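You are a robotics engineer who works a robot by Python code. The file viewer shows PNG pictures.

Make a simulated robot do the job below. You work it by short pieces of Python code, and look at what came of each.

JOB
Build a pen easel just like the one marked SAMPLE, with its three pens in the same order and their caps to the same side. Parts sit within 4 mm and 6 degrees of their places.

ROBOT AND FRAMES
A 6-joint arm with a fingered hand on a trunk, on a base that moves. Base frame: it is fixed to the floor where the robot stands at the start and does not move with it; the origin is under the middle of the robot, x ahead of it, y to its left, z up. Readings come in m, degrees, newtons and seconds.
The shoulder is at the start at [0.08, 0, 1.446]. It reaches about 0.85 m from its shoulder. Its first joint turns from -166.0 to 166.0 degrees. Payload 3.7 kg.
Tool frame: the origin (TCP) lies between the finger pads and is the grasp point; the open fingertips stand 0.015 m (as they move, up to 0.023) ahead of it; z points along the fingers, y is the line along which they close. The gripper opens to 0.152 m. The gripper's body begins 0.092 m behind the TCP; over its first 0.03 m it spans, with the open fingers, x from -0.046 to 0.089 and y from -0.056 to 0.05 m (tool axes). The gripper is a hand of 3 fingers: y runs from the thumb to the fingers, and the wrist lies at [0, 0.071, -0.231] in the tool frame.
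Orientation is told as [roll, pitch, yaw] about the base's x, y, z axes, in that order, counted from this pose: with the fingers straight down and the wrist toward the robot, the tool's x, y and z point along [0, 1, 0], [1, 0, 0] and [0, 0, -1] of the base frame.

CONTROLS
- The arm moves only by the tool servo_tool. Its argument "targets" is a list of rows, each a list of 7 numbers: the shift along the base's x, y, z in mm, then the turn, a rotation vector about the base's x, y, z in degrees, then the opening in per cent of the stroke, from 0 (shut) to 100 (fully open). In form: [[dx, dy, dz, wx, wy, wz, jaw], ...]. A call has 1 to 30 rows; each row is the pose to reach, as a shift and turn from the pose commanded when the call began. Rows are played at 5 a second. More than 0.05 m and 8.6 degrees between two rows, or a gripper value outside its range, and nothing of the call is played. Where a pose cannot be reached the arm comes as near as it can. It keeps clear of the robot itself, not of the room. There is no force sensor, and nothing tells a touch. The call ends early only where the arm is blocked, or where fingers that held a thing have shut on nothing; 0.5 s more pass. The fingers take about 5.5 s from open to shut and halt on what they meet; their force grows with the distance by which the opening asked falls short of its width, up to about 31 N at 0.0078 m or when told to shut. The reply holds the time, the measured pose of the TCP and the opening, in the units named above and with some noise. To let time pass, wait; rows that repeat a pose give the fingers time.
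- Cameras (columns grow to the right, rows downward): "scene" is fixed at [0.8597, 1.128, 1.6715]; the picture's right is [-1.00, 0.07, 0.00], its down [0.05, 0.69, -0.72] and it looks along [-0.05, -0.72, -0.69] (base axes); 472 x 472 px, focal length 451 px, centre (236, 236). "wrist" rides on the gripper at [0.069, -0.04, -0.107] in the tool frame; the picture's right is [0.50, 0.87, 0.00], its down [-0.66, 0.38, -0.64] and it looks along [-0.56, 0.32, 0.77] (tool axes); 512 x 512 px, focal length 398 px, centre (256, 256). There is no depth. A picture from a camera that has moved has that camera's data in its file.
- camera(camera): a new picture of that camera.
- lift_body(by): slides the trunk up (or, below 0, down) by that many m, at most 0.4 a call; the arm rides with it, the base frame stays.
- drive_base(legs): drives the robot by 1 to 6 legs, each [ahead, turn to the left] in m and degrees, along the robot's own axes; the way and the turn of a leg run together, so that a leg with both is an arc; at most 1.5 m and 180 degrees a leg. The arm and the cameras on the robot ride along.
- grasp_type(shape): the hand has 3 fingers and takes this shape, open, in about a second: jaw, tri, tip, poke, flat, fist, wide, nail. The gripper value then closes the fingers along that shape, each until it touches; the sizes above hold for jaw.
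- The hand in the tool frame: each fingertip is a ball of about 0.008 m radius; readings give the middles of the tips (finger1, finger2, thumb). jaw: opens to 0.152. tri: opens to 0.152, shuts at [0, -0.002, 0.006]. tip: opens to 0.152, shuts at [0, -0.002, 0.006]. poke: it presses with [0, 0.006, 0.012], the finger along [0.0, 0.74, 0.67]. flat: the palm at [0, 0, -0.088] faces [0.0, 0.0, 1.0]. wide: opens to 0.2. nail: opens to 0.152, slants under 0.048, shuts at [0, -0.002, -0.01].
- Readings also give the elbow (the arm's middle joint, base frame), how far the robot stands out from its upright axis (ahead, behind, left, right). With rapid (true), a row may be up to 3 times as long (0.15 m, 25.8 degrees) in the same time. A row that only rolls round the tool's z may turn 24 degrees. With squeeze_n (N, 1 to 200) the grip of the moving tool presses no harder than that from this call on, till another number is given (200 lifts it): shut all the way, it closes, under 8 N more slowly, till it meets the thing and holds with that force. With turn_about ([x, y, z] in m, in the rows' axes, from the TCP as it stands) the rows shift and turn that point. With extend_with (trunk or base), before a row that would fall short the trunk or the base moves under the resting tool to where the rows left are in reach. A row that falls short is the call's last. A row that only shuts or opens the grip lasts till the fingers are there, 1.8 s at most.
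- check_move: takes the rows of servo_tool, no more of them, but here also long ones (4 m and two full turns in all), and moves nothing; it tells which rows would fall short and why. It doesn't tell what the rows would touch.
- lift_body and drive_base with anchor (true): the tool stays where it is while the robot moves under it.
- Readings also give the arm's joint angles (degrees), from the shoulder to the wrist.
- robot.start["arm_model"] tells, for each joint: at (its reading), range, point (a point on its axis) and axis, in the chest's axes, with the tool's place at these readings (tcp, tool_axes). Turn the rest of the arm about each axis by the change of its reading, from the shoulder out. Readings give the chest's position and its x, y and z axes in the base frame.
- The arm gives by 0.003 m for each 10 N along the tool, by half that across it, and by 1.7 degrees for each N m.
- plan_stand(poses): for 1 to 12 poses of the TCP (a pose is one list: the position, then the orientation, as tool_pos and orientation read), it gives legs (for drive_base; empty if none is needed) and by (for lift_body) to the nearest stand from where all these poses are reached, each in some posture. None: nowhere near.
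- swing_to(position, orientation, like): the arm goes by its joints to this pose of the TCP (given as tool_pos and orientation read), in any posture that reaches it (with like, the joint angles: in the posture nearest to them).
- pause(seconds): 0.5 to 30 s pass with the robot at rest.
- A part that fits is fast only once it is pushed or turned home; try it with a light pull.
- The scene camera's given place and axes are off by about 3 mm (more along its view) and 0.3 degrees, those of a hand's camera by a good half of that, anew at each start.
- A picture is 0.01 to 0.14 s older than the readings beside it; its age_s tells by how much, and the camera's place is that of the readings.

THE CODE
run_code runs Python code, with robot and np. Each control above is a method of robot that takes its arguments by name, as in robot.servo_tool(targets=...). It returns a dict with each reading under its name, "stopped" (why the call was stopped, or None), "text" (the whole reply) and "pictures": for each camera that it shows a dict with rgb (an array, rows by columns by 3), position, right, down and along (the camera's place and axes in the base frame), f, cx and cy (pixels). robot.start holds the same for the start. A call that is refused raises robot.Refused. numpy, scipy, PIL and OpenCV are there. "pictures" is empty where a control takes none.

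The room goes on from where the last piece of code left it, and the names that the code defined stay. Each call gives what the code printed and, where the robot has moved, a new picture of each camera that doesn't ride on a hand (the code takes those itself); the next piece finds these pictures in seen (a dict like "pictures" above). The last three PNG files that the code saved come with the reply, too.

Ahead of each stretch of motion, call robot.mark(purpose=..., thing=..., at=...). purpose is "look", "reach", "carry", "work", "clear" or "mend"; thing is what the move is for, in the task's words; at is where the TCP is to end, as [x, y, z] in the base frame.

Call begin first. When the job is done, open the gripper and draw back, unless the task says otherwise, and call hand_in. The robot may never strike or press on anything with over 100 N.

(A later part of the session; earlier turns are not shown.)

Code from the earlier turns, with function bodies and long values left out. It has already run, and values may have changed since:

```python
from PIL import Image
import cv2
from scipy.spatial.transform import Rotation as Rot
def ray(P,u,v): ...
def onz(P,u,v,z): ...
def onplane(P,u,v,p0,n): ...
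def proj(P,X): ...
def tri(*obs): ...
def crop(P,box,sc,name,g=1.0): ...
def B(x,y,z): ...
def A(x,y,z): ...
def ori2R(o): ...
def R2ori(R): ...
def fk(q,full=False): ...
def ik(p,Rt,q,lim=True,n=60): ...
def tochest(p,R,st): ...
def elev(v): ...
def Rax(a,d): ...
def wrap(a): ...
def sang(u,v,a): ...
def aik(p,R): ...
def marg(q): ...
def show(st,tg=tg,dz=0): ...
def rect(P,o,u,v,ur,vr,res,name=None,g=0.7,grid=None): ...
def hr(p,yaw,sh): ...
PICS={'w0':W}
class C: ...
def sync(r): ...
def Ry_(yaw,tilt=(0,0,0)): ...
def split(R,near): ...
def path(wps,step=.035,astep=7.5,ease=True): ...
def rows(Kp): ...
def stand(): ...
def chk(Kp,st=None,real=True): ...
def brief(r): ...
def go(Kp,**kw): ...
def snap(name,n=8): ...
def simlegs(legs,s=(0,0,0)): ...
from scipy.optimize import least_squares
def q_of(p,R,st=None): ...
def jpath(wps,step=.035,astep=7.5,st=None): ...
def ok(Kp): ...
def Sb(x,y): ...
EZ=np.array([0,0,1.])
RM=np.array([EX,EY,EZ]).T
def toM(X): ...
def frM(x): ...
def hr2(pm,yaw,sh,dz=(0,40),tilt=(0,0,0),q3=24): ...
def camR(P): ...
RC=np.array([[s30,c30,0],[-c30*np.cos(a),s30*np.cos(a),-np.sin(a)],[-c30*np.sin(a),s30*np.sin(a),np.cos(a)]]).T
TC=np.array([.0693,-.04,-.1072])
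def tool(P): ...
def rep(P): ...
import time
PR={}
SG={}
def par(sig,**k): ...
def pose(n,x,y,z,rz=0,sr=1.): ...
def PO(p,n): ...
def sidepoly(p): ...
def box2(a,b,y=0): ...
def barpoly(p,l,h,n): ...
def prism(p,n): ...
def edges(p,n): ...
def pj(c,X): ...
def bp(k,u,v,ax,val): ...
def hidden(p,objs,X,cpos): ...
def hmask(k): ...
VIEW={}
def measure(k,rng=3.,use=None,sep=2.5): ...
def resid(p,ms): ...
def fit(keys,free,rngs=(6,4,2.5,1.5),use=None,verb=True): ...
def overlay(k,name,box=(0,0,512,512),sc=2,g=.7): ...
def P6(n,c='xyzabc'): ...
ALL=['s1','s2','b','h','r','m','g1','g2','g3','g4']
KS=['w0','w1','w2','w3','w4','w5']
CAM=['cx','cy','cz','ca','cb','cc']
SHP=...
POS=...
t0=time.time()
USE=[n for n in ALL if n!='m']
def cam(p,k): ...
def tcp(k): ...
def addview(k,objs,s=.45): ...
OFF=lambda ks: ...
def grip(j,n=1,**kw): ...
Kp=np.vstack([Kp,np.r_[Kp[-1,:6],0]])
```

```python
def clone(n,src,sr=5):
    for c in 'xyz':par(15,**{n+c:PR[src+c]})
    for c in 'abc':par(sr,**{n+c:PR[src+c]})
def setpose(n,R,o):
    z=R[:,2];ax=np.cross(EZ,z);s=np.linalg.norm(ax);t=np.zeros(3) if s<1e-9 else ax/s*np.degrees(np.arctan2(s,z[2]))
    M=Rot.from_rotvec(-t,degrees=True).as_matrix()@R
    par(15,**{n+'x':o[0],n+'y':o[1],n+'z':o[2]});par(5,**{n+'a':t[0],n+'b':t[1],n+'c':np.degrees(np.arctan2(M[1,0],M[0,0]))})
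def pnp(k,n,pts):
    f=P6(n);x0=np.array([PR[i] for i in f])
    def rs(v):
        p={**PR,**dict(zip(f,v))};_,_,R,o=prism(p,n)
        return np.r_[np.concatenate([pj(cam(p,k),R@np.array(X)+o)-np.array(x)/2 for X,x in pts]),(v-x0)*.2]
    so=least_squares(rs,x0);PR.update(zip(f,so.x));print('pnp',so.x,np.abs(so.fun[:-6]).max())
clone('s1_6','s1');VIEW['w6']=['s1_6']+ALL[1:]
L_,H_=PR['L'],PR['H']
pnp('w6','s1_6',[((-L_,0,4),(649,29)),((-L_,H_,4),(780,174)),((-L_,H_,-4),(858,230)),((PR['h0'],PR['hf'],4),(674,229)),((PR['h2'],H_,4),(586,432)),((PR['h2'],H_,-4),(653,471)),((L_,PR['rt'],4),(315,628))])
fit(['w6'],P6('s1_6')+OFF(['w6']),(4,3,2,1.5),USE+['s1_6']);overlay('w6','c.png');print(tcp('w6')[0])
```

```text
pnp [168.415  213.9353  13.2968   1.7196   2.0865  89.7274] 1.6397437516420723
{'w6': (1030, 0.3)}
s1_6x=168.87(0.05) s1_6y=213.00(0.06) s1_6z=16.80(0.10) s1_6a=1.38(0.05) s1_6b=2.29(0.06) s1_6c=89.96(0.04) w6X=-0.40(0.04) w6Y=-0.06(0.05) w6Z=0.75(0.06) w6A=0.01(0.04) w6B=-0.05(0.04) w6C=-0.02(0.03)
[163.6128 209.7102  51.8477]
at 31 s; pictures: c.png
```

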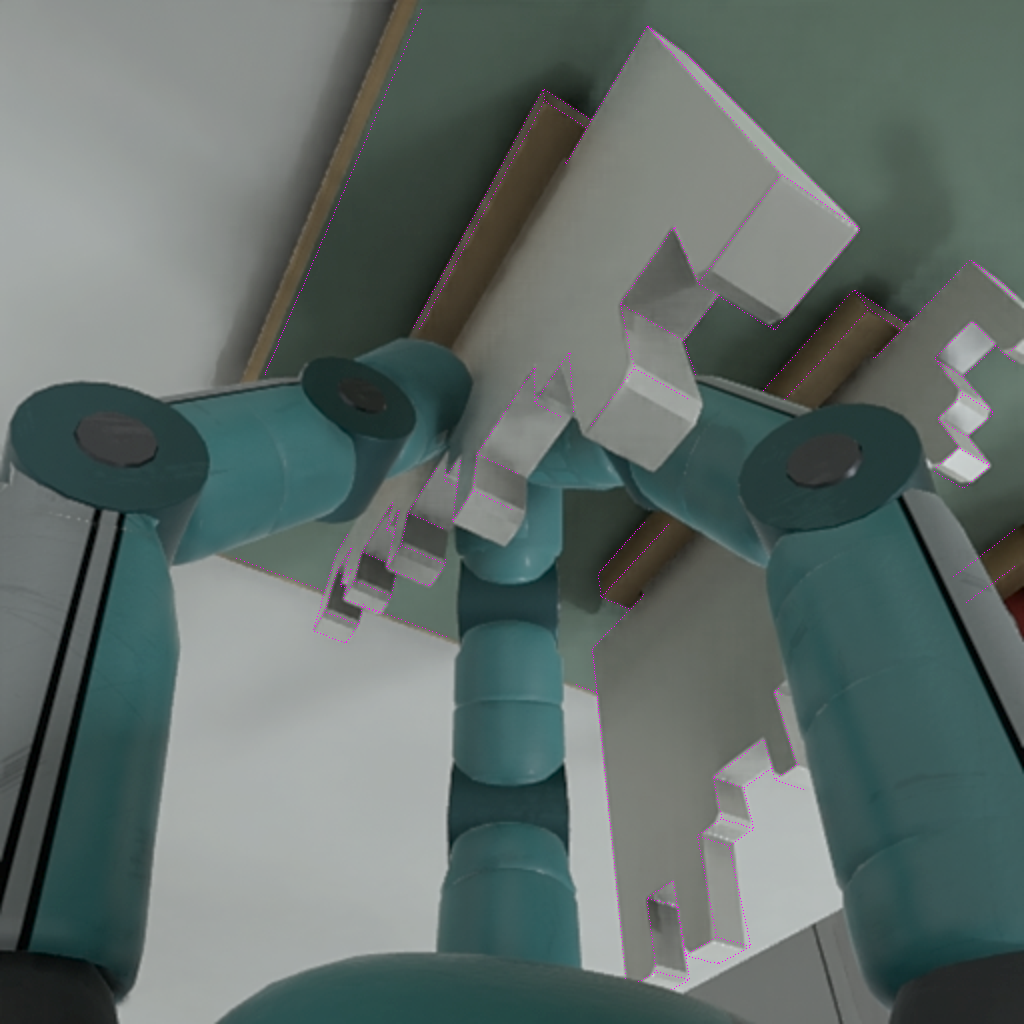

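```python
robot.mark(purpose='carry',thing='first side panel of the easel',at=frM([-4,-40,54]).tolist())
Kp=path([(frM([164,210.3,80]),174.55)],step=.008)
go(Kp);P=snap('w7');rep(P)
def inhand(k,n):
    tp,tR=tcp(k);R,o=PO(PR,n);return tR.T@R,tR.T@(o-tp)
def carryto(k,n,ih):
    tp,tR=tcp(k);setpose(n,tR@ih[0],tp+tR@ih[1])
addview('w7',['s1_7']+ALL[1:]);carryto('w7','s1_7',inhand('w6','s1_6'));overlay('w7','c.png')
```

```text
t 32.7 stop None pos [0.8626, 0.4144, 0.9317] ori [-0.1, 0.1, 174.5] gap 0.0098 q [-4.5, 29.7, 0.0, 66.8, -8.3, -57.1, -167.0] chest [0.2501, 0.3754, 1.4454]
  tips [[0.0028, 0.0022, 0.002], [-0.0029, 0.0013, 0.0033], [-0.0006, -0.0162, 0.006]]
  err mm [ 1.1987 -0.2131  1.7   ]
tool M [164.5823 210.4625  81.4431] yaw 174.64 tilt [ 0.0455 -0.0253] err [0.5823 0.1625 1.4431]
at 33 s; pictures: scene, c.png
```

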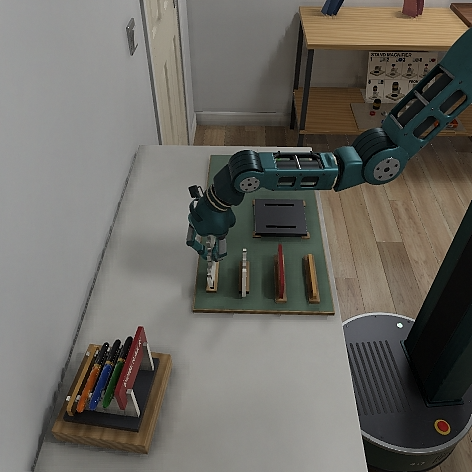

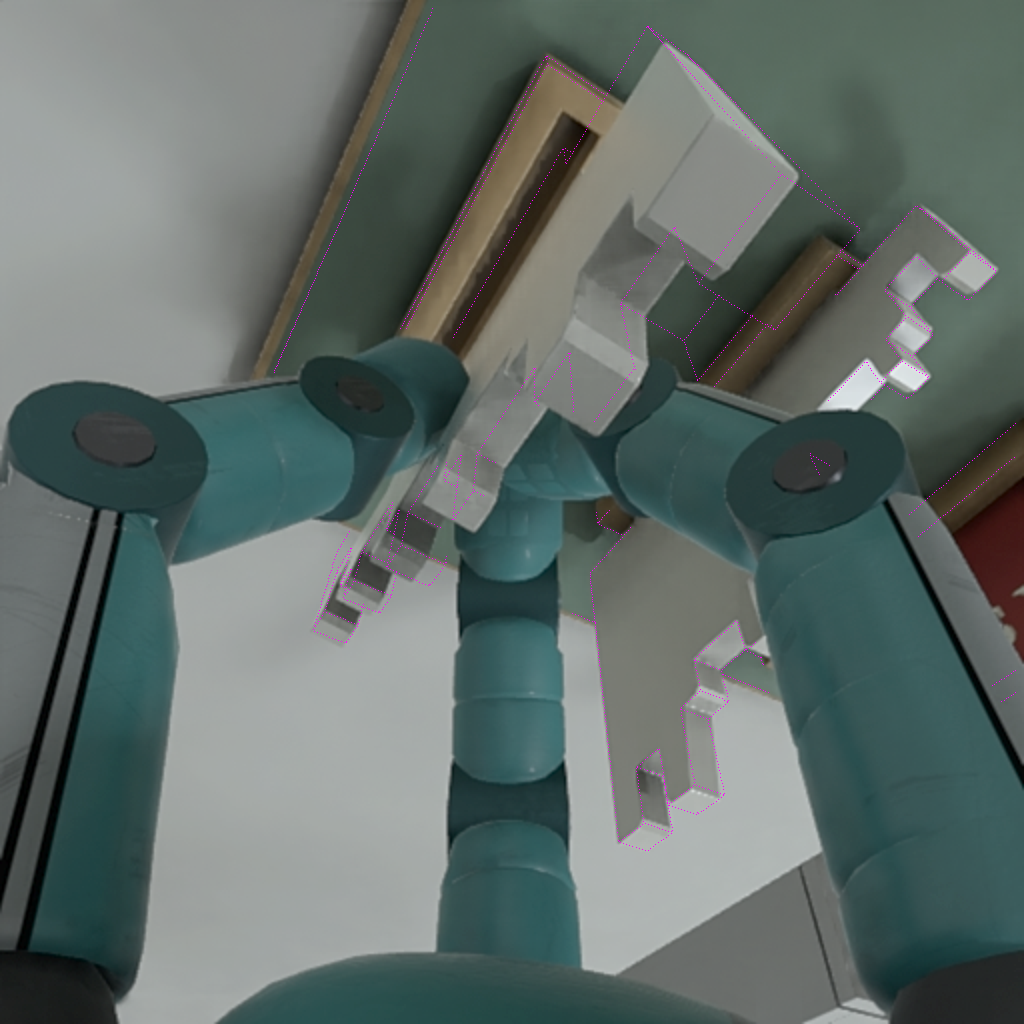

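```python
pnp('w7','s1_7',[((-L_,0,4),(665,42)),((-L_,H_,4),(716,116)),((-L_,H_,-4),(799,176)),((PR['h0'],PR['hf'],4),(632,197)),((PR['h2'],H_,4),(531,397)),((PR['h2'],H_,-4),(598,437)),((L_,PR['rt'],4),(314,630))])
fit(['w7'],P6('s1_7')+OFF(['w7']),(4,3,2,1.5),USE+['s1_7'])
# add the chamfers to the model
_sp=sidepoly;par(.5,ch=1.2)
def sidepoly(p):
    V=[tuple(v) for v in _sp(p)];c=p['ch'];o=[]
    for i,v in enumerate(V):
        if v in((p['h0'],p['H']),(p['r0'],p['rt'])):o+=[(v[0]-c,v[1]),(v[0],v[1]-c)]
        elif v in((p['h1'],p['H']),(p['r1'],p['rt'])):o+=[(v[0],v[1]-c),(v[0]+c,v[1])]
        else:o.append(v)
    return np.array(o)
SHP.append('ch');KS+=['w6','w7'];USE+=['s1_6','s1_7'];POS+=P6('s1_6')+P6('s1_7')
fit(KS[1:],CAM+SHP+POS+OFF(KS[1:]),(3,2.5,2,2,1.5,1.5),USE);overlay('w7','c.png');print([tcp(k)[0] for k in KS[5:]])
```

```text
pnp [166.2672 214.7116  44.8311   2.3166   8.574   89.7848] 2.4867979736796997
{'w7': (931, 0.33)}
s1_7x=166.40(0.06) s1_7y=214.62(0.07) s1_7z=46.00(0.12) s1_7a=2.06(0.06) s1_7b=8.89(0.06) s1_7c=89.38(0.05) w7X=-0.62(0.06) w7Y=0.54(0.07) w7Z=-0.47(0.09) w7A=0.03(0.05) w7B=-0.03(0.05) w7C=0.02(0.03)
{'w1': (664, 0.1), 'w2': (950, 0.11), 'w3': (692, 0.13), 'w4': (657, 0.15), 'w5': (869, 0.17), 'w6': (1069, 0.18), 'w7': (942, 0.17)}
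cx=-0.89(0.48) cy=1.85(0.46) cz=-1.88(0.46) ca=0.24(0.05) cb=-0.05(0.06) cc=0.08(0.07) t=7.75(0.02) L=64.02(0.10) tab=40.00(1.00) H=86.09(0.16) h0=-54.39(0.09) h1=-45.71(0.09) hf=72.19(0.16) h2=-36.58(0.11) n0=-29.60(0.08) nw=15.02(0.07) du=25.99(0.05) dv=15.95(0.04) nf=58.16(0.13) nb=8.76(0.08) nl=8.79(0.06) lw=5.54(0.05) r0=48.66(0.10) r1=57.36(0.11) rf=13.20(0.11) rt=26.13(0.11) bw=67.71(0.12) bl=69.61(0.11) bt=13.02(0.25) sl=40.35(0.18) sw=4.38(0.06) sp=44.98(0.10) hl=64.46(0.20) hh=54.73(0.29) ht=7.87(0.07) rl=65.35(0.27) rh=25.33(0.58) rt2=8.17(0.11) gl=47.02(0.09) gw=12.09(0.06) gh=9.19(0.09) Gl=72.03(0.13) Gh=9.17(0.15) mw=158.00(1.50) ml=307.00(1.50) ch=1.50(0.02) s1x=168.91(0.40) s1y=213.62(0.41) s1z=15.92(0.32) s1a=0.01(0.07) s1b=-0.13(0.08) s1c=90.13(0.10) s2x=93.89(0.37) s2y=213.40(0.37) s2z=15.91(0.29) s2a=-0.03(0.06) s2b=0.10(0.07) s2c=-89.78(0.09) bx=-0.80(0.50) by=-1.74(0.50) bz=18.90(0.39) bc=0.17(0.10) hx=9.12(0.38) hy=213.39(0.40) hb=-0.19(0.16) hc=0.10(0.10) rx=-66.18(0.52) ry=212.69(0.46) rb=-0.08(0.83) rc=0.07(0.12) mx=47.00(10.00) my=-3.00(10.00) mz=5.47(0.31) mc=0.12(0.09) g1x=168.94(0.40) g1y=213.61(0.41) g2x=93.95(0.37) g2y=213.42(0.38) g3x=8.99(0.36) g3y=213.24(0.38) g4x=-66.26(0.39) g4y=213.14(0.41) s1_6x=169.07(0.40) s1_6y=213.13(0.41) s1_6z=16.90(0.33) s1_6a=1.36(0.07) s1_6b=2.36(0.08) s1_6c=90.02(0.09) s1_7x=166.80(0.40) s1_7y=214.75(0.41) s1_7z=46.72(0.33) s1_7a=2.06(0.07) s1_7b=8.92(0.08) s1_7c=89.45(0.10) w1X=-0.17(0.41) w1Y=0.07(0.40) w1Z=0.45(0.34) w1A=0.04(0.05) w1B=0.02(0.05) w1C=0.04(0.04) w2X=0.72(0.26) w2Y=0.19(0.28) w2Z=-0.87(0.25) w2A=-0.06(0.05) w2B=-0.04(0.04) w2C=-0.01(0.04) w3X=0.04(0.29) w3Y=0.87(0.29) w3Z=-0.11(0.22) w3A=0.01(0.05) w3B=0.09(0.04) w3C=0.04(0.04) w4X=-0.47(0.30) w4Y=-1.17(0.30) w4Z=0.56(0.23) w4A=-0.02(0.05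) w4B=-0.02(0.04) w4C=-0.13(0.04) w5X=0.29(0.27) w5Y=-0.20(0.26) w5Z=0.03(0.22) w5A=-0.00(0.05) w5B=0.04(0.04) w5C=0.05(0.03) w6X=-0.09(0.26) w6Y=-0.23(0.26) w6Z=0.67(0.22) w6A=0.01(0.05) w6B=-0.03(0.05) w6C=-0.02(0.04) w7X=-0.35(0.26) w7Y=0.40(0.26) w7Z=-0.63(0.21) w7A=0.03(0.05) w7B=-0.02(0.05) w7C=0.00(0.04)
[array([162.972 , 210.6806, 132.6455]), array([163.9191, 209.5367,  51.7643]), array([164.5465, 210.7356,  80.9404])]
at 33 s; pictures: c.png
```

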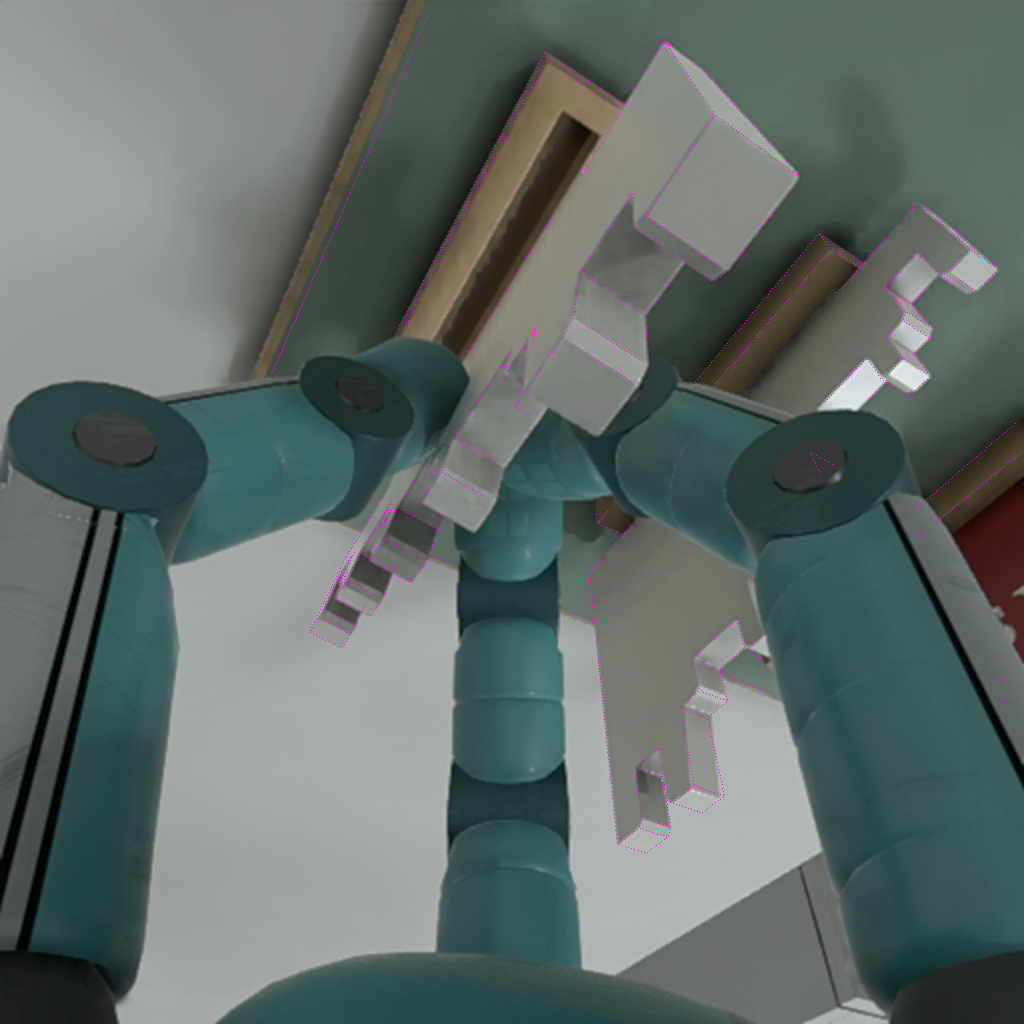

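```python
def toolfor(R,o,ih):
    tR=R@ih[0].T;return np.array(o)-tR@ih[1],tR
def wp(tp,tR,near,jaw=None):
    y,t=split(RM@tR,near);return (frM(tp),y,t[:2],jaw)
def slotpose(s,dz=0):
    R,o=PO(PR,'b');return R,o+R@[0,s*PR['sp'],dz]
ih=inhand('w7','s1_7');tp,tR=toolfor(*slotpose(-1,24),ih);w_=wp(tp-[0,0,.8],tR,85);print(tp,w_)
Kp=path([(frM([155,100,92]),165),(frM([70,-20,90]),115,w_[2]*.6),w_],step=.025,astep=6)
chk(Kp[[0,5,10,-2,-1]],real=False)
if ok(Kp):
    robot.mark(purpose='carry',thing='first side panel of the easel',at=frM(tp-[0,0,24]).tolist())
    go(Kp);P=snap('w8');rep(P);addview('w8',['s1_8']+ALL[1:]);carryto('w8','s1_8',ih);overlay('w8','c.png')
```

```text
[ -3.553  -39.2114  76.4828] (array([0.6707, 0.1823, 0.9257]), np.float64(85.36619804821993), array([-8.7648,  2.7256]), None)
[  0.86    0.402   0.932 174.116   0.      0.      0.   ] (array([  -3.,   30.,   67.,   -7.,  -57., -169.]), np.float64(3.3))
[  0.832   0.282   0.942 159.791  -0.241   0.075   0.   ] (array([  10.,   26.,   76.,   -8.,  -63., -168.]), np.float64(3.9))
[  0.777   0.211   0.941 130.003  -3.488   1.085   0.   ] (array([  15.,   21.,   82.,  -27.,  -71., -144.]), np.float64(28.3))
[ 0.679  0.182  0.928 88.34  -8.399  2.612  0.   ] (array([  15.,   13.,   90.,  -47.,  -91., -110.]), np.float64(24.2))
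[ 0.671  0.182  0.926 85.366 -8.765  2.726  0.   ] (array([  15.,   12.,   90.,  -48.,  -92., -107.]), np.float64(22.7))
t 37.1 stop None pos [0.6709, 0.1817, 0.9266] ori [2.0, 8.9, 85.5] gap 0.0098 q [15.3, 11.9, 0.0, 90.7, -48.4, -92.6, -107.2] chest [0.2501, 0.3753, 1.4454]
  tips [[0.0028, 0.0022, 0.002], [-0.0029, 0.0013, 0.0033], [-0.0006, -0.0162, 0.006]]
  err mm [ 0.1949 -0.6097  0.9172]
tool M [ -3.5826 -38.7425  75.1408] yaw 85.43 tilt [-8.6993  2.8085] err [-0.0296  0.4689 -0.542 ]
at 37 s; pictures: scene, c.png
```

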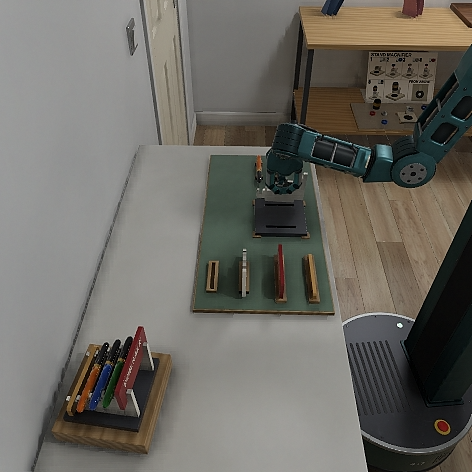

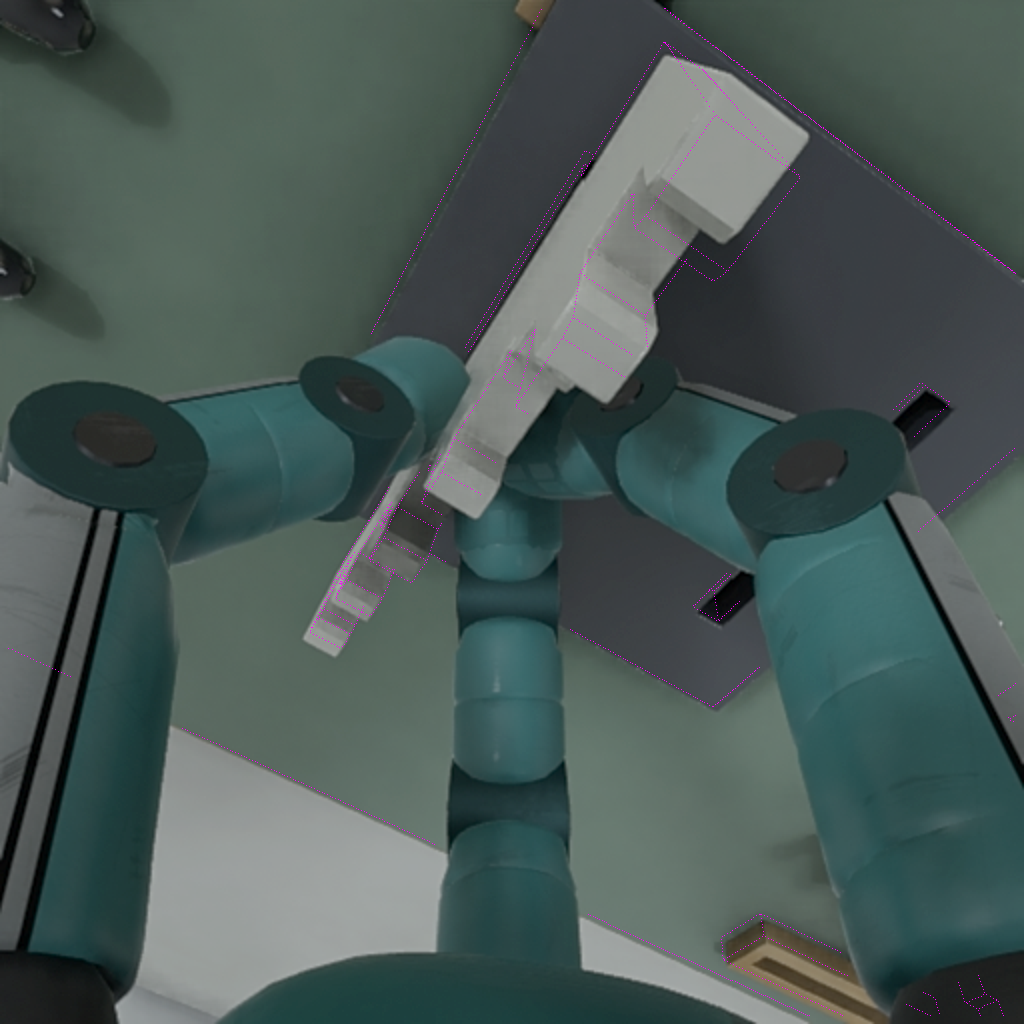

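```python
L_,H_=PR['L'],PR['H']
pnp('w8','s1_8',[((-L_,0,4),(666,55)),((-L_,H_,4),(729,72)),((-L_,H_,-4),(809,135)),((PR['h0'],PR['hf'],4),(643,169)),((PR['h2'],H_,4),(543,362)),((PR['h2'],H_,-4),(610,404)),((L_,PR['rt'],4),(303,639)),((L_,PR['rt'],-4),(335,657))])
def polymask(k,*polys):
    m=hmask(k)
    for p in polys:cv2.fillPoly(m,[np.array(p,np.int32)//2],1)
polymask('w8',[(880,490),(930,490),(1024,670),(1024,1024),(880,1024)],[(0,440),(130,440),(130,1024),(0,1024)])
fit(['w8'],P6('s1_8')+OFF(['w8']),(4,3,2,1.5),USE+['s1_8'])
KS+=['w8'];USE+=['s1_8'];POS+=P6('s1_8')
def gfit(rngs=(2.5,2,1.5,1.5),show=()):
    ms=fit(KS[1:],CAM+SHP+POS+OFF(KS[1:]),rngs,USE,verb=False)
    print({k:(len(m['N']),round(float(np.median(np.abs(resid(PR,{k:m})))),2)) for k,m in ms.items() if len(m['N'])})
    print(' '.join('%s=%.2f'%(n,PR[n]) for n in CAM+list(show)))
gfit(show=P6('s1_8')+P6('b')+OFF(['w8'])+['bw','bl','sl','sw','sp','bt']);print(tcp('w8')[0],toM(C.p))
overlay('w8','c.png',(140,0,512,372),2.8,.6)
```

```text
pnp [  1.9668 -45.843   39.6152   0.8156  -3.3794  -0.3184] 3.2910320026821296
{'w8': (553, 0.19)}
s1_8x=1.00(0.19) s1_8y=-47.30(0.08) s1_8z=41.24(0.18) s1_8a=1.14(0.06) s1_8b=-2.45(0.06) s1_8c=-0.31(0.05) w8X=0.17(0.18) w8Y=-1.20(0.08) w8Z=-1.06(0.17) w8A=-0.16(0.05) w8B=0.08(0.05) w8C=0.04(0.03)
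{'w1': (664, 0.09), 'w2': (949, 0.12), 'w3': (705, 0.14), 'w4': (661, 0.16), 'w5': (874, 0.16), 'w6': (1067, 0.17), 'w7': (951, 0.17), 'w8': (543, 0.15)}
cx=-1.53 cy=2.05 cz=-1.45 ca=0.28 cb=-0.04 cc=0.06 s1_8x=1.25 s1_8y=-46.58 s1_8z=41.26 s1_8a=1.18 s1_8b=-2.48 s1_8c=-0.29 bx=-0.51 by=-1.02 bz=18.77 ba=0.00 bb=0.00 bc=0.15 w8X=0.01 w8Y=-0.62 w8Z=-0.78 w8A=-0.11 w8B=0.05 w8C=0.04 bw=67.59 bl=69.57 sl=40.28 sw=4.38 sp=44.95 bt=13.02
[ -3.434  -39.8861  75.0929] [ -3.553  -39.2114  75.6828]
at 37 s; pictures: c.png
```

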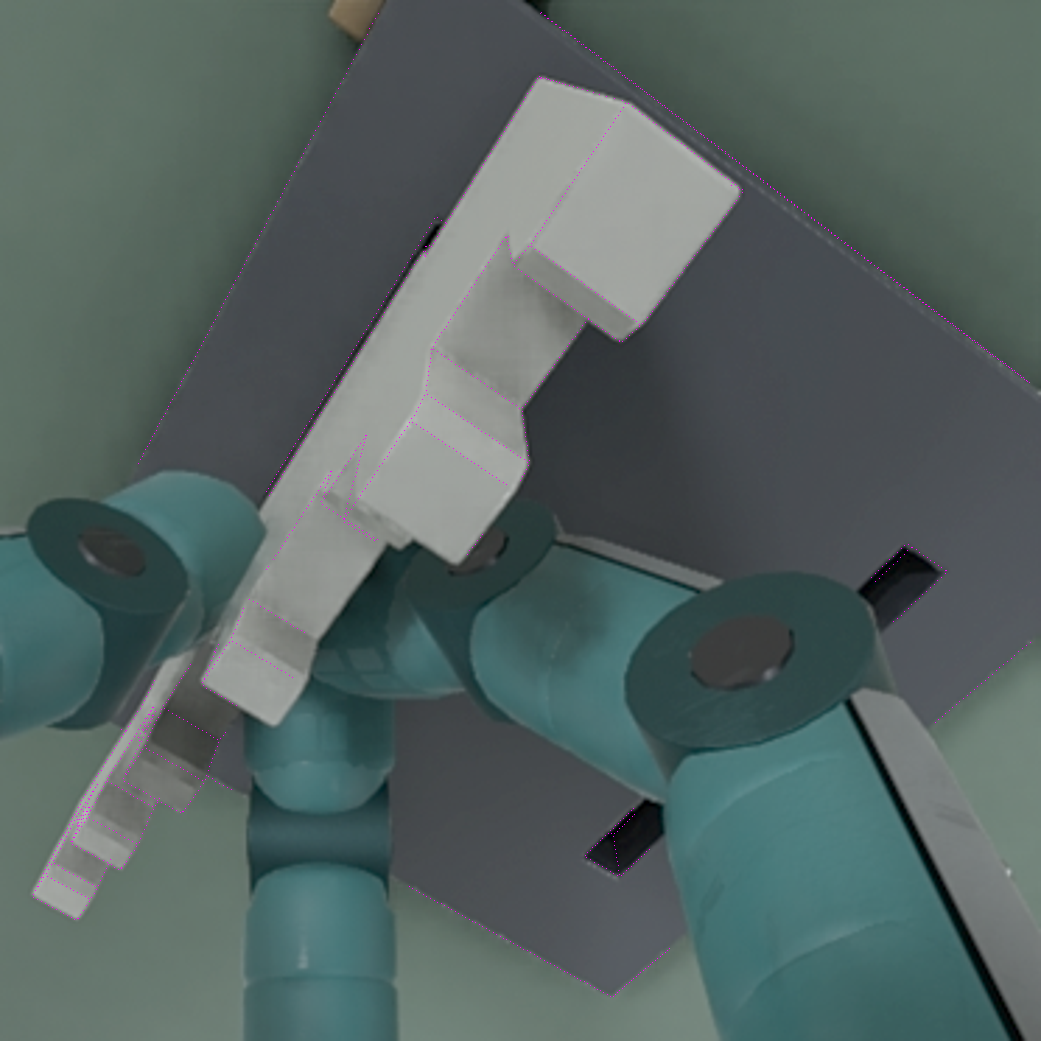

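```python
def relwp(k,n,R,o,jaw=None):
    """commanded waypoint that brings part n (as measured in view k) to pose R,o"""
    tp,tR=toolfor(R,o,inhand(k,n));p0,R0_=tcp(k);cp,cR=PICS[k]['cmd']
    return wp(toM(cp)+tp-p0,tR@R0_.T@RM.T@cR,C.yaw,jaw)
HM=[[(880,490),(930,490),(1024,670),(1024,1024),(880,1024)],[(0,440),(130,440),(130,1024),(0,1024)]]
def track(k,n,pk,pn,others,rngs=(7,5,3,2,1.5),use=None):
    P=snap(k,6);addview(k,[n]+others,.7);carryto(k,n,inhand(pk,pn));polymask(k,*HM)
    fit([k],P6(n)+OFF([k]),rngs,(use or [o for o in others if o!='m'])+[n]);print('tcp',tcp(k)[0],'cmd',toM(C.p))
R,o=slotpose(-1,14.5)
w_=relwp('w8','s1_8',Rax([0,1,0],.8)@R,o+[-.45,0,0]);print(toM(w_[0]),w_)
Kp=path([w_],step=.005,astep=2)
go(Kp);track('w9','s1_9','w8','s1_8',ALL[1:]);print(slotpose(-1)[1])
overlay('w9','c.png',(140,0,512,372),2.8,.6)
```

```text
[ -3.7601 -37.9328  67.7627] (array([0.6706, 0.1836, 0.9178]), np.float64(86.05147488306022), array([-9.6771,  6.0025]), None)
t 38.0 stop None pos [0.6712, 0.1818, 0.9178] ori [5.4, 10.2, 86.7] gap 0.0099 q [14.1, 13.6, 0.0, 85.9, -50.4, -92.8, -106.9] chest [0.25, 0.3753, 1.4454]
  tips [[0.0028, 0.0022, 0.002], [-0.0034, 0.002, 0.0029], [-0.0006, -0.0162, 0.006]]
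  err mm [ 0.5784 -1.8022  0.0373]
{'w9': (541, 0.21)}
s1_9x=-0.07(0.09) s1_9y=-46.18(0.08) s1_9z=35.66(0.16) s1_9a=-0.35(0.07) s1_9b=0.14(0.07) s1_9c=0.05(0.05) w9X=0.08(0.08) w9Y=0.73(0.09) w9Z=1.39(0.14) w9A=0.09(0.05) w9B=-0.08(0.06) w9C=0.01(0.04)
tcp [ -3.2537 -38.6145  69.5577] cmd [ -3.7601 -37.9328  67.7627]
[ -0.3935 -45.974   18.7696]
at 38 s; pictures: scene, c.png
```

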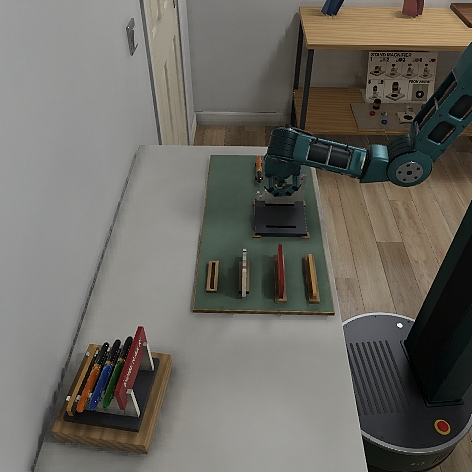

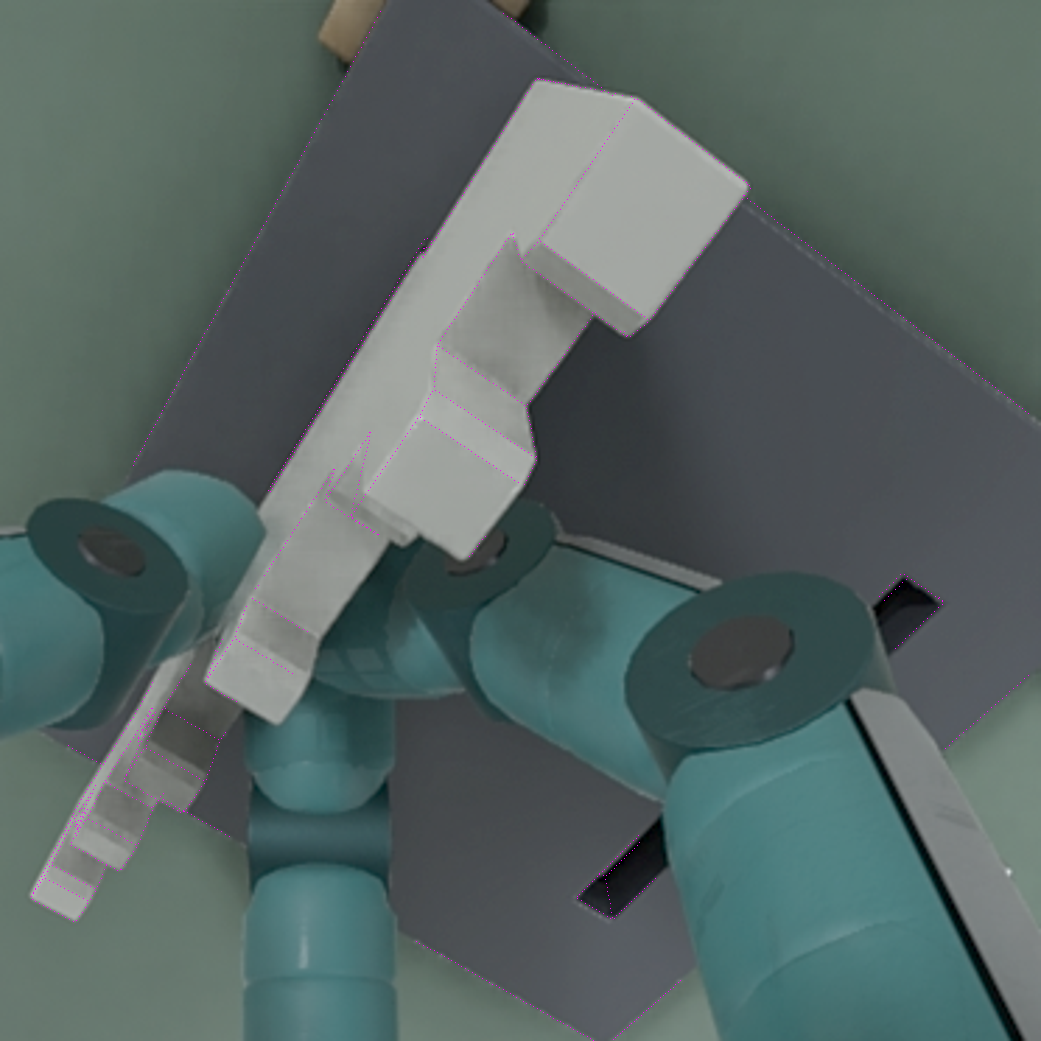

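```python
def zoom(k,box,sc,g=.5,ov=True,lo=None):
    a=PICS[k]['rgb'][box[1]:box[3],box[0]:box[2]]/255.
    if lo:a=np.clip((a*255-lo[0])/(lo[1]-lo[0]),0,1)
    im=cv2.resize((255*a**g).astype(np.uint8),None,fx=sc,fy=sc,interpolation=cv2.INTER_CUBIC)
    if ov:
        m=measure(k,1.5)
        for x in (m['allx'][::2]-box[:2])*sc:cv2.circle(im,(int(x[0]),int(x[1])),1,(255,0,255),-1)
        if ov==2:
            for x in (m['y']-box[:2])*sc:cv2.circle(im,(int(x[0]),int(x[1])),2,(255,255,0),-1)
    return im
def sv(n,*ims):Image.fromarray(np.hstack(ims)).save(n)
sv('a.png',zoom('w9',(180,0,512,200),3,.8,2,(0,120)))
sv('b.png',zoom('w8',(180,0,512,200),3,.8,2,(0,120)))
sv('c.png',zoom('w8',(265,65,315,125),10,.8,1,(0,160)),zoom('w9',(265,65,315,125),10,.8,1,(0,160)))
for k in ('w5','w6','w7','w8','w9'):
    r=PICS[k]['r'];p,R=fk(np.array(r['joint angles']));print(k,toM(Rax(EZ,.9)@p+[.25,.3754,1.4454]),toM(tool(PICS[k])[0]),toM(r['tool_pos']),tcp(k)[0],toM(PICS[k]['cmd'][0]))
```

```text
w5 [163.1756 209.1513 131.3442] [162.7481 211.8173 132.9274] [162.6255 209.9536 132.3   ] [163.0501 210.6554 132.7745] [163. 210. 132.]
w6 [164.428  207.7476  51.1908] [163.0728 210.7612  51.0893] [164.9496 208.7709  51.1   ] [163.9974 209.5059  52.0599] [164.5 210.3  51. ]
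w7 [165.1675 209.6458  80.7379] [164.5823 210.4625  81.4431] [165.2136 210.2028  81.7   ] [164.6086 210.7182  81.16  ] [164.  210.3  80. ]
w8 [ -4.9095 -40.7677  74.799 ] [ -3.5826 -38.7425  75.1408] [ -3.3006 -39.7996  76.6   ] [ -3.434  -39.8861  75.0929] [ -3.553  -39.2114  75.6828]
w9 [ -4.6856 -40.1277  67.2482] [ -3.6501 -39.02    68.5274] [ -3.0115 -39.6713  67.8   ] [ -3.2537 -38.6145  69.5577] [ -3.7601 -37.9328  67.7627]
at 38 s; pictures: a.png, b.png, c.png
```

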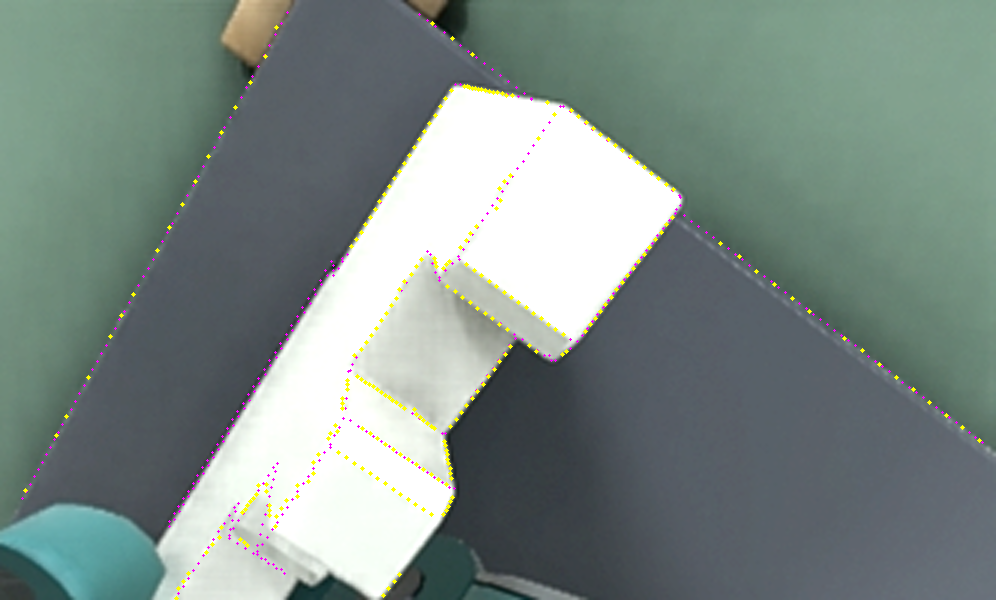

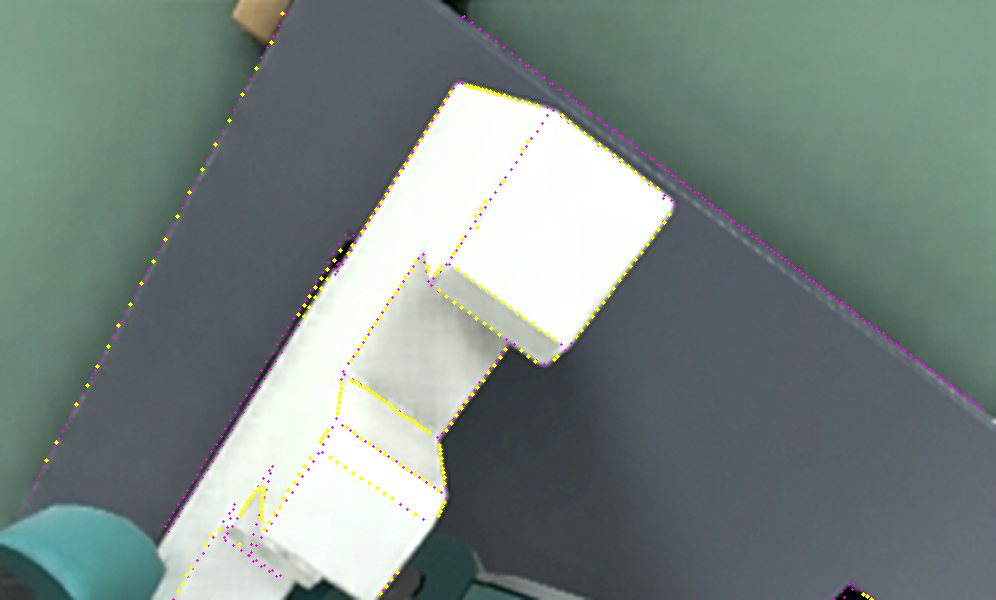

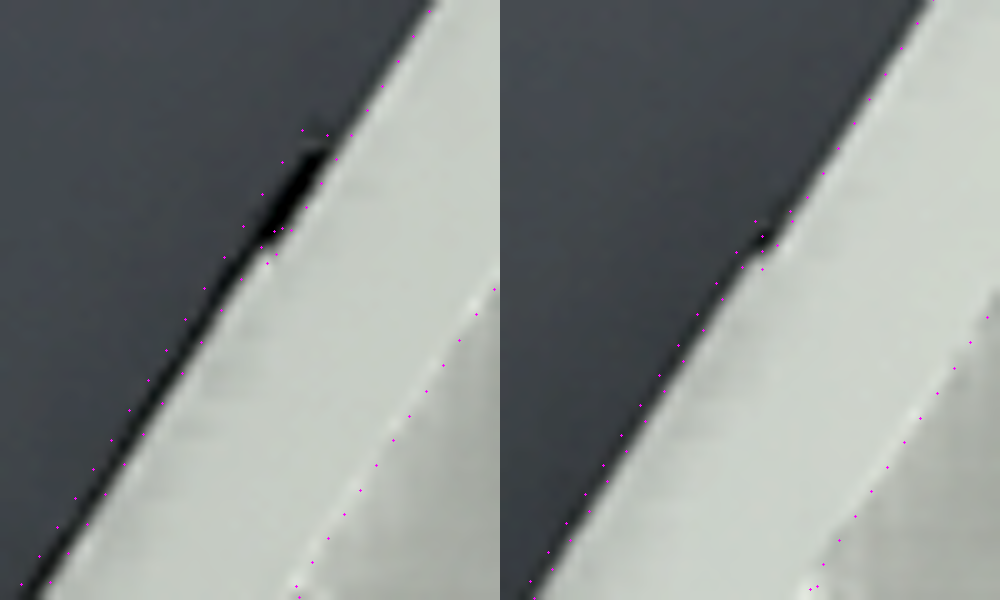

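```python
def dmove(*ds,jaw=None,**kw):
    """rows of shifts (mat mm, cumulative from now)"""
    y,t=split(C.R,C.yaw);return go(np.array([np.r_[C.p+RM@np.array(d[:3])/1000,y,t[:2],d[3] if len(d)>3 else C.jaw] for d in ds]),**kw)
dmove((-.2,.5,-2),(-.3,.5,-4.5),(-.3,.5,-7),(-.3,.5,-10))
track('w10','s1_10','w9','s1_9',ALL[1:]);print(slotpose(-1)[1])
overlay('w10','c.png',(140,0,512,372),2.8,.6)
```

```text
t 38.9 stop None pos [0.6707, 0.1842, 0.9122] ori [5.2, 10.4, 86.5] gap 0.0103 q [13.9, 13.5, 0.0, 84.5, -50.4, -91.9, -105.5] chest [0.2499, 0.3754, 1.4473]
  tips [[0.0028, 0.0022, 0.002], [-0.0034, 0.002, 0.0029], [-0.0006, -0.0162, 0.006]]
  err mm [0.3291 0.0714 4.4373]
{'w10': (504, 0.18)}
s1_10x=-1.18(0.09) s1_10y=-46.08(0.08) s1_10z=28.35(0.15) s1_10a=-1.61(0.06) s1_10b=-0.04(0.06) s1_10c=-0.00(0.05) w10X=-0.31(0.08) w10Y=-1.00(0.08) w10Z=0.09(0.13) w10A=-0.02(0.05) w10B=-0.02(0.05) w10C=-0.02(0.03)
tcp [ -4.4234 -37.7494  61.7701] cmd [ -4.0601 -37.4328  57.7627]
[ -0.3935 -45.974   18.7696]
at 39 s; pictures: scene, c.png
```

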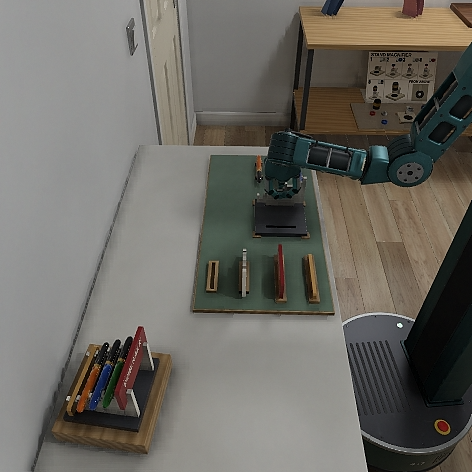

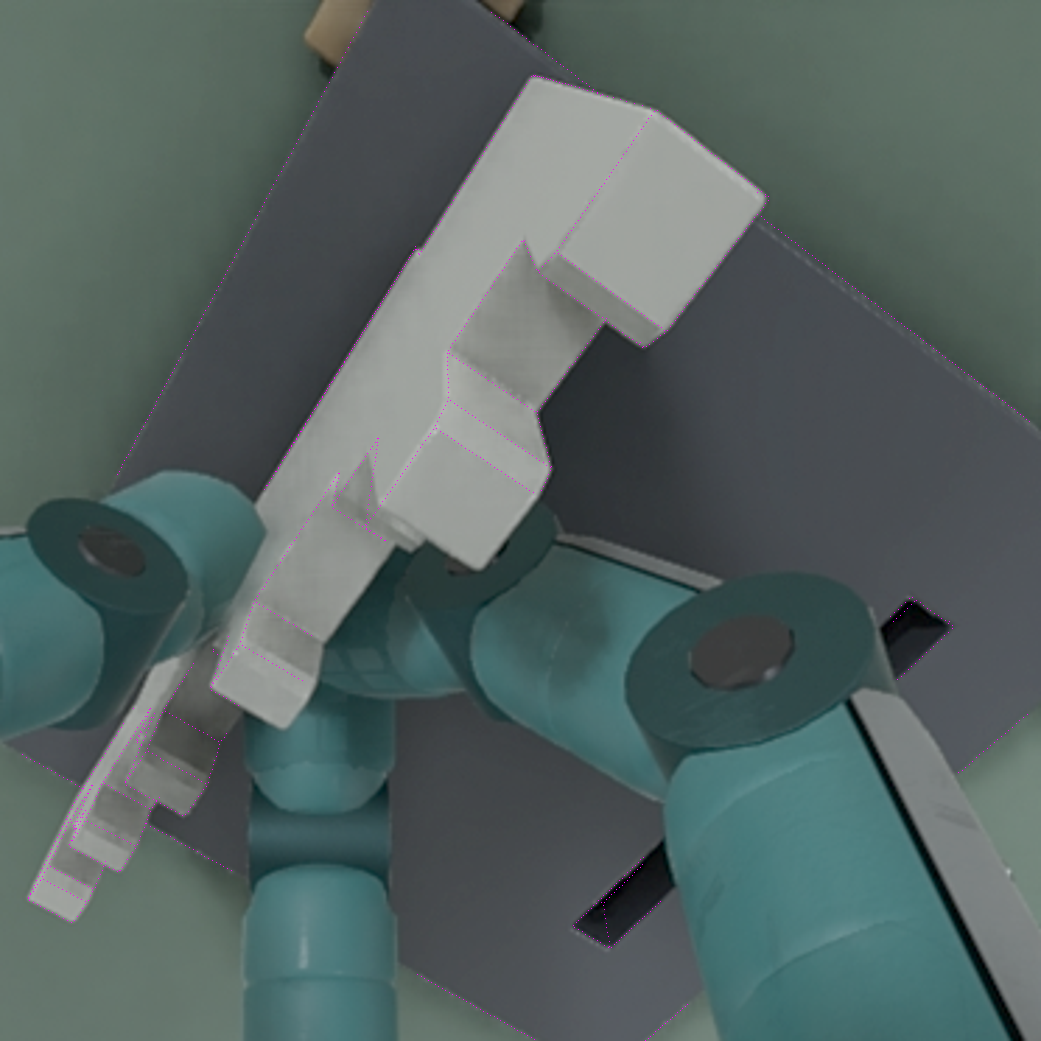

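```python
sv('a.png',zoom('w8',(270,65,305,115),10,.8,0,(0,160)),zoom('w9',(270,65,305,115),10,.8,0,(0,160)),zoom('w10',(270,65,305,115),10,.8,0,(0,160)))
sv('b.png',zoom('w2',(150,0,260,80),9,.8,1,(0,110)))
Image.fromarray(np.vstack([np.hstack([zoom(k,b,10,.8,1,(0,110)) for b in bs]) for k,bs in (('w8',[(435,185,485,235),(340,275,390,325)]),('w10',[(435,200,485,250),(340,295,390,345)]))])).save('c.png')
print(cam(PR,'w8')[0],cam(PR,'w10')[0],cam(PR,'w2')[0])
```

```text
[-66.614  -61.2465 190.8099] [-61.4783 -56.7368 181.0287] [-43.136   18.3983 293.4065]
at 39 s; pictures: a.png, b.png, c.png
```

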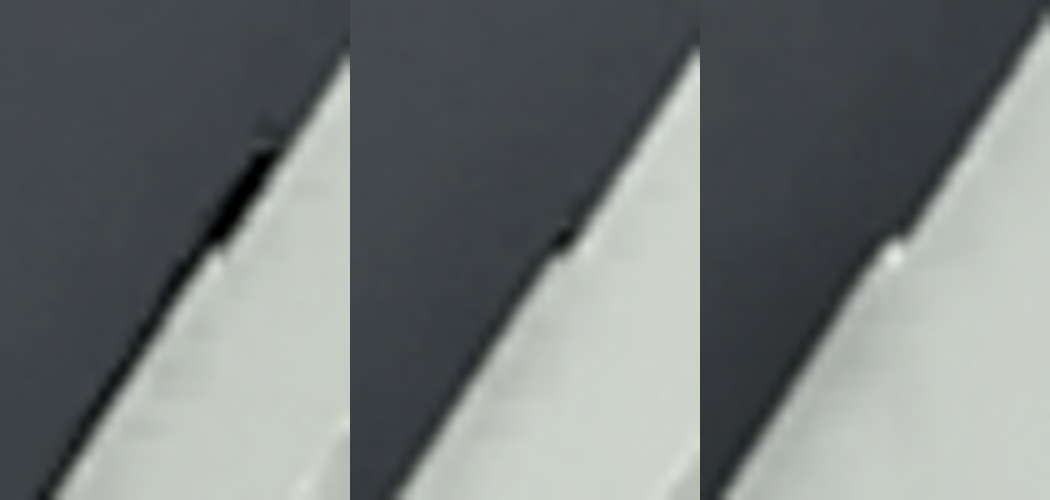

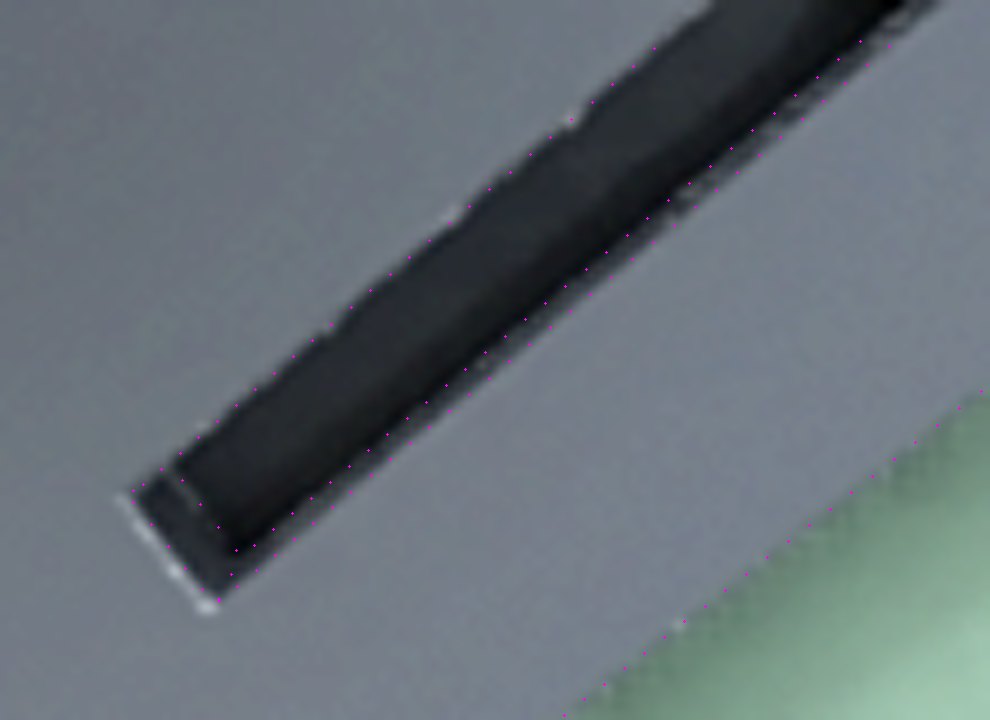

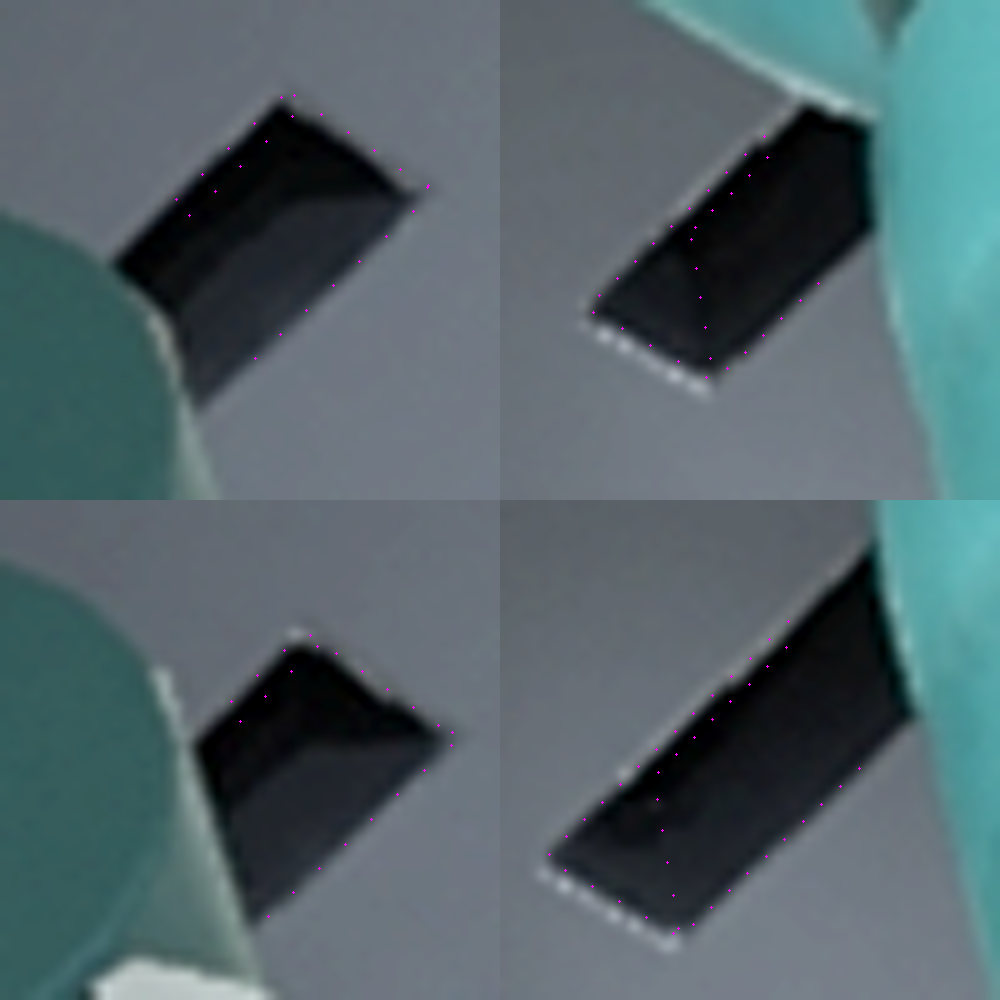

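```python
robot.mark(purpose='mend',thing='first side panel of the easel',at=frM([-3.3,-37,63]).tolist())
dmove((0,0,3.5),(.7,.5,5.5))
track('w11','s1_11','w10','s1_10',ALL[1:]);print(slotpose(-1)[1])
sv('a.png',zoom('w9',(255,65,305,145),10,.8,0,(0,160)),zoom('w11',(255,65,305,145),10,.8,0,(0,160)))
```

```text
t 39.6 stop None pos [0.6728, 0.1835, 0.9129] ori [5.3, 10.2, 86.6] gap 0.0103 q [13.9, 13.6, 0.0, 84.9, -50.4, -92.3, -106.0] chest [0.2506, 0.3743, 1.4465]
  tips [[0.0028, 0.0022, 0.002], [-0.0034, 0.002, 0.0029], [-0.0006, -0.0162, 0.006]]
  err mm [ 1.6844 -1.0592 -0.3627]
{'w11': (514, 0.18)}
s1_11x=-0.15(0.09) s1_11y=-46.11(0.08) s1_11z=29.57(0.15) s1_11a=-2.08(0.06) s1_11b=-0.24(0.06) s1_11c=0.18(0.05) w11X=-1.06(0.08) w11Y=0.02(0.08) w11Z=0.29(0.13) w11A=0.03(0.05) w11B=-0.04(0.05) w11C=-0.01(0.03)
tcp [ -3.5895 -37.5337  63.3691] cmd [ -3.3601 -36.9328  63.2627]
[ -0.3935 -45.974   18.7696]
at 40 s; pictures: scene, a.png
```

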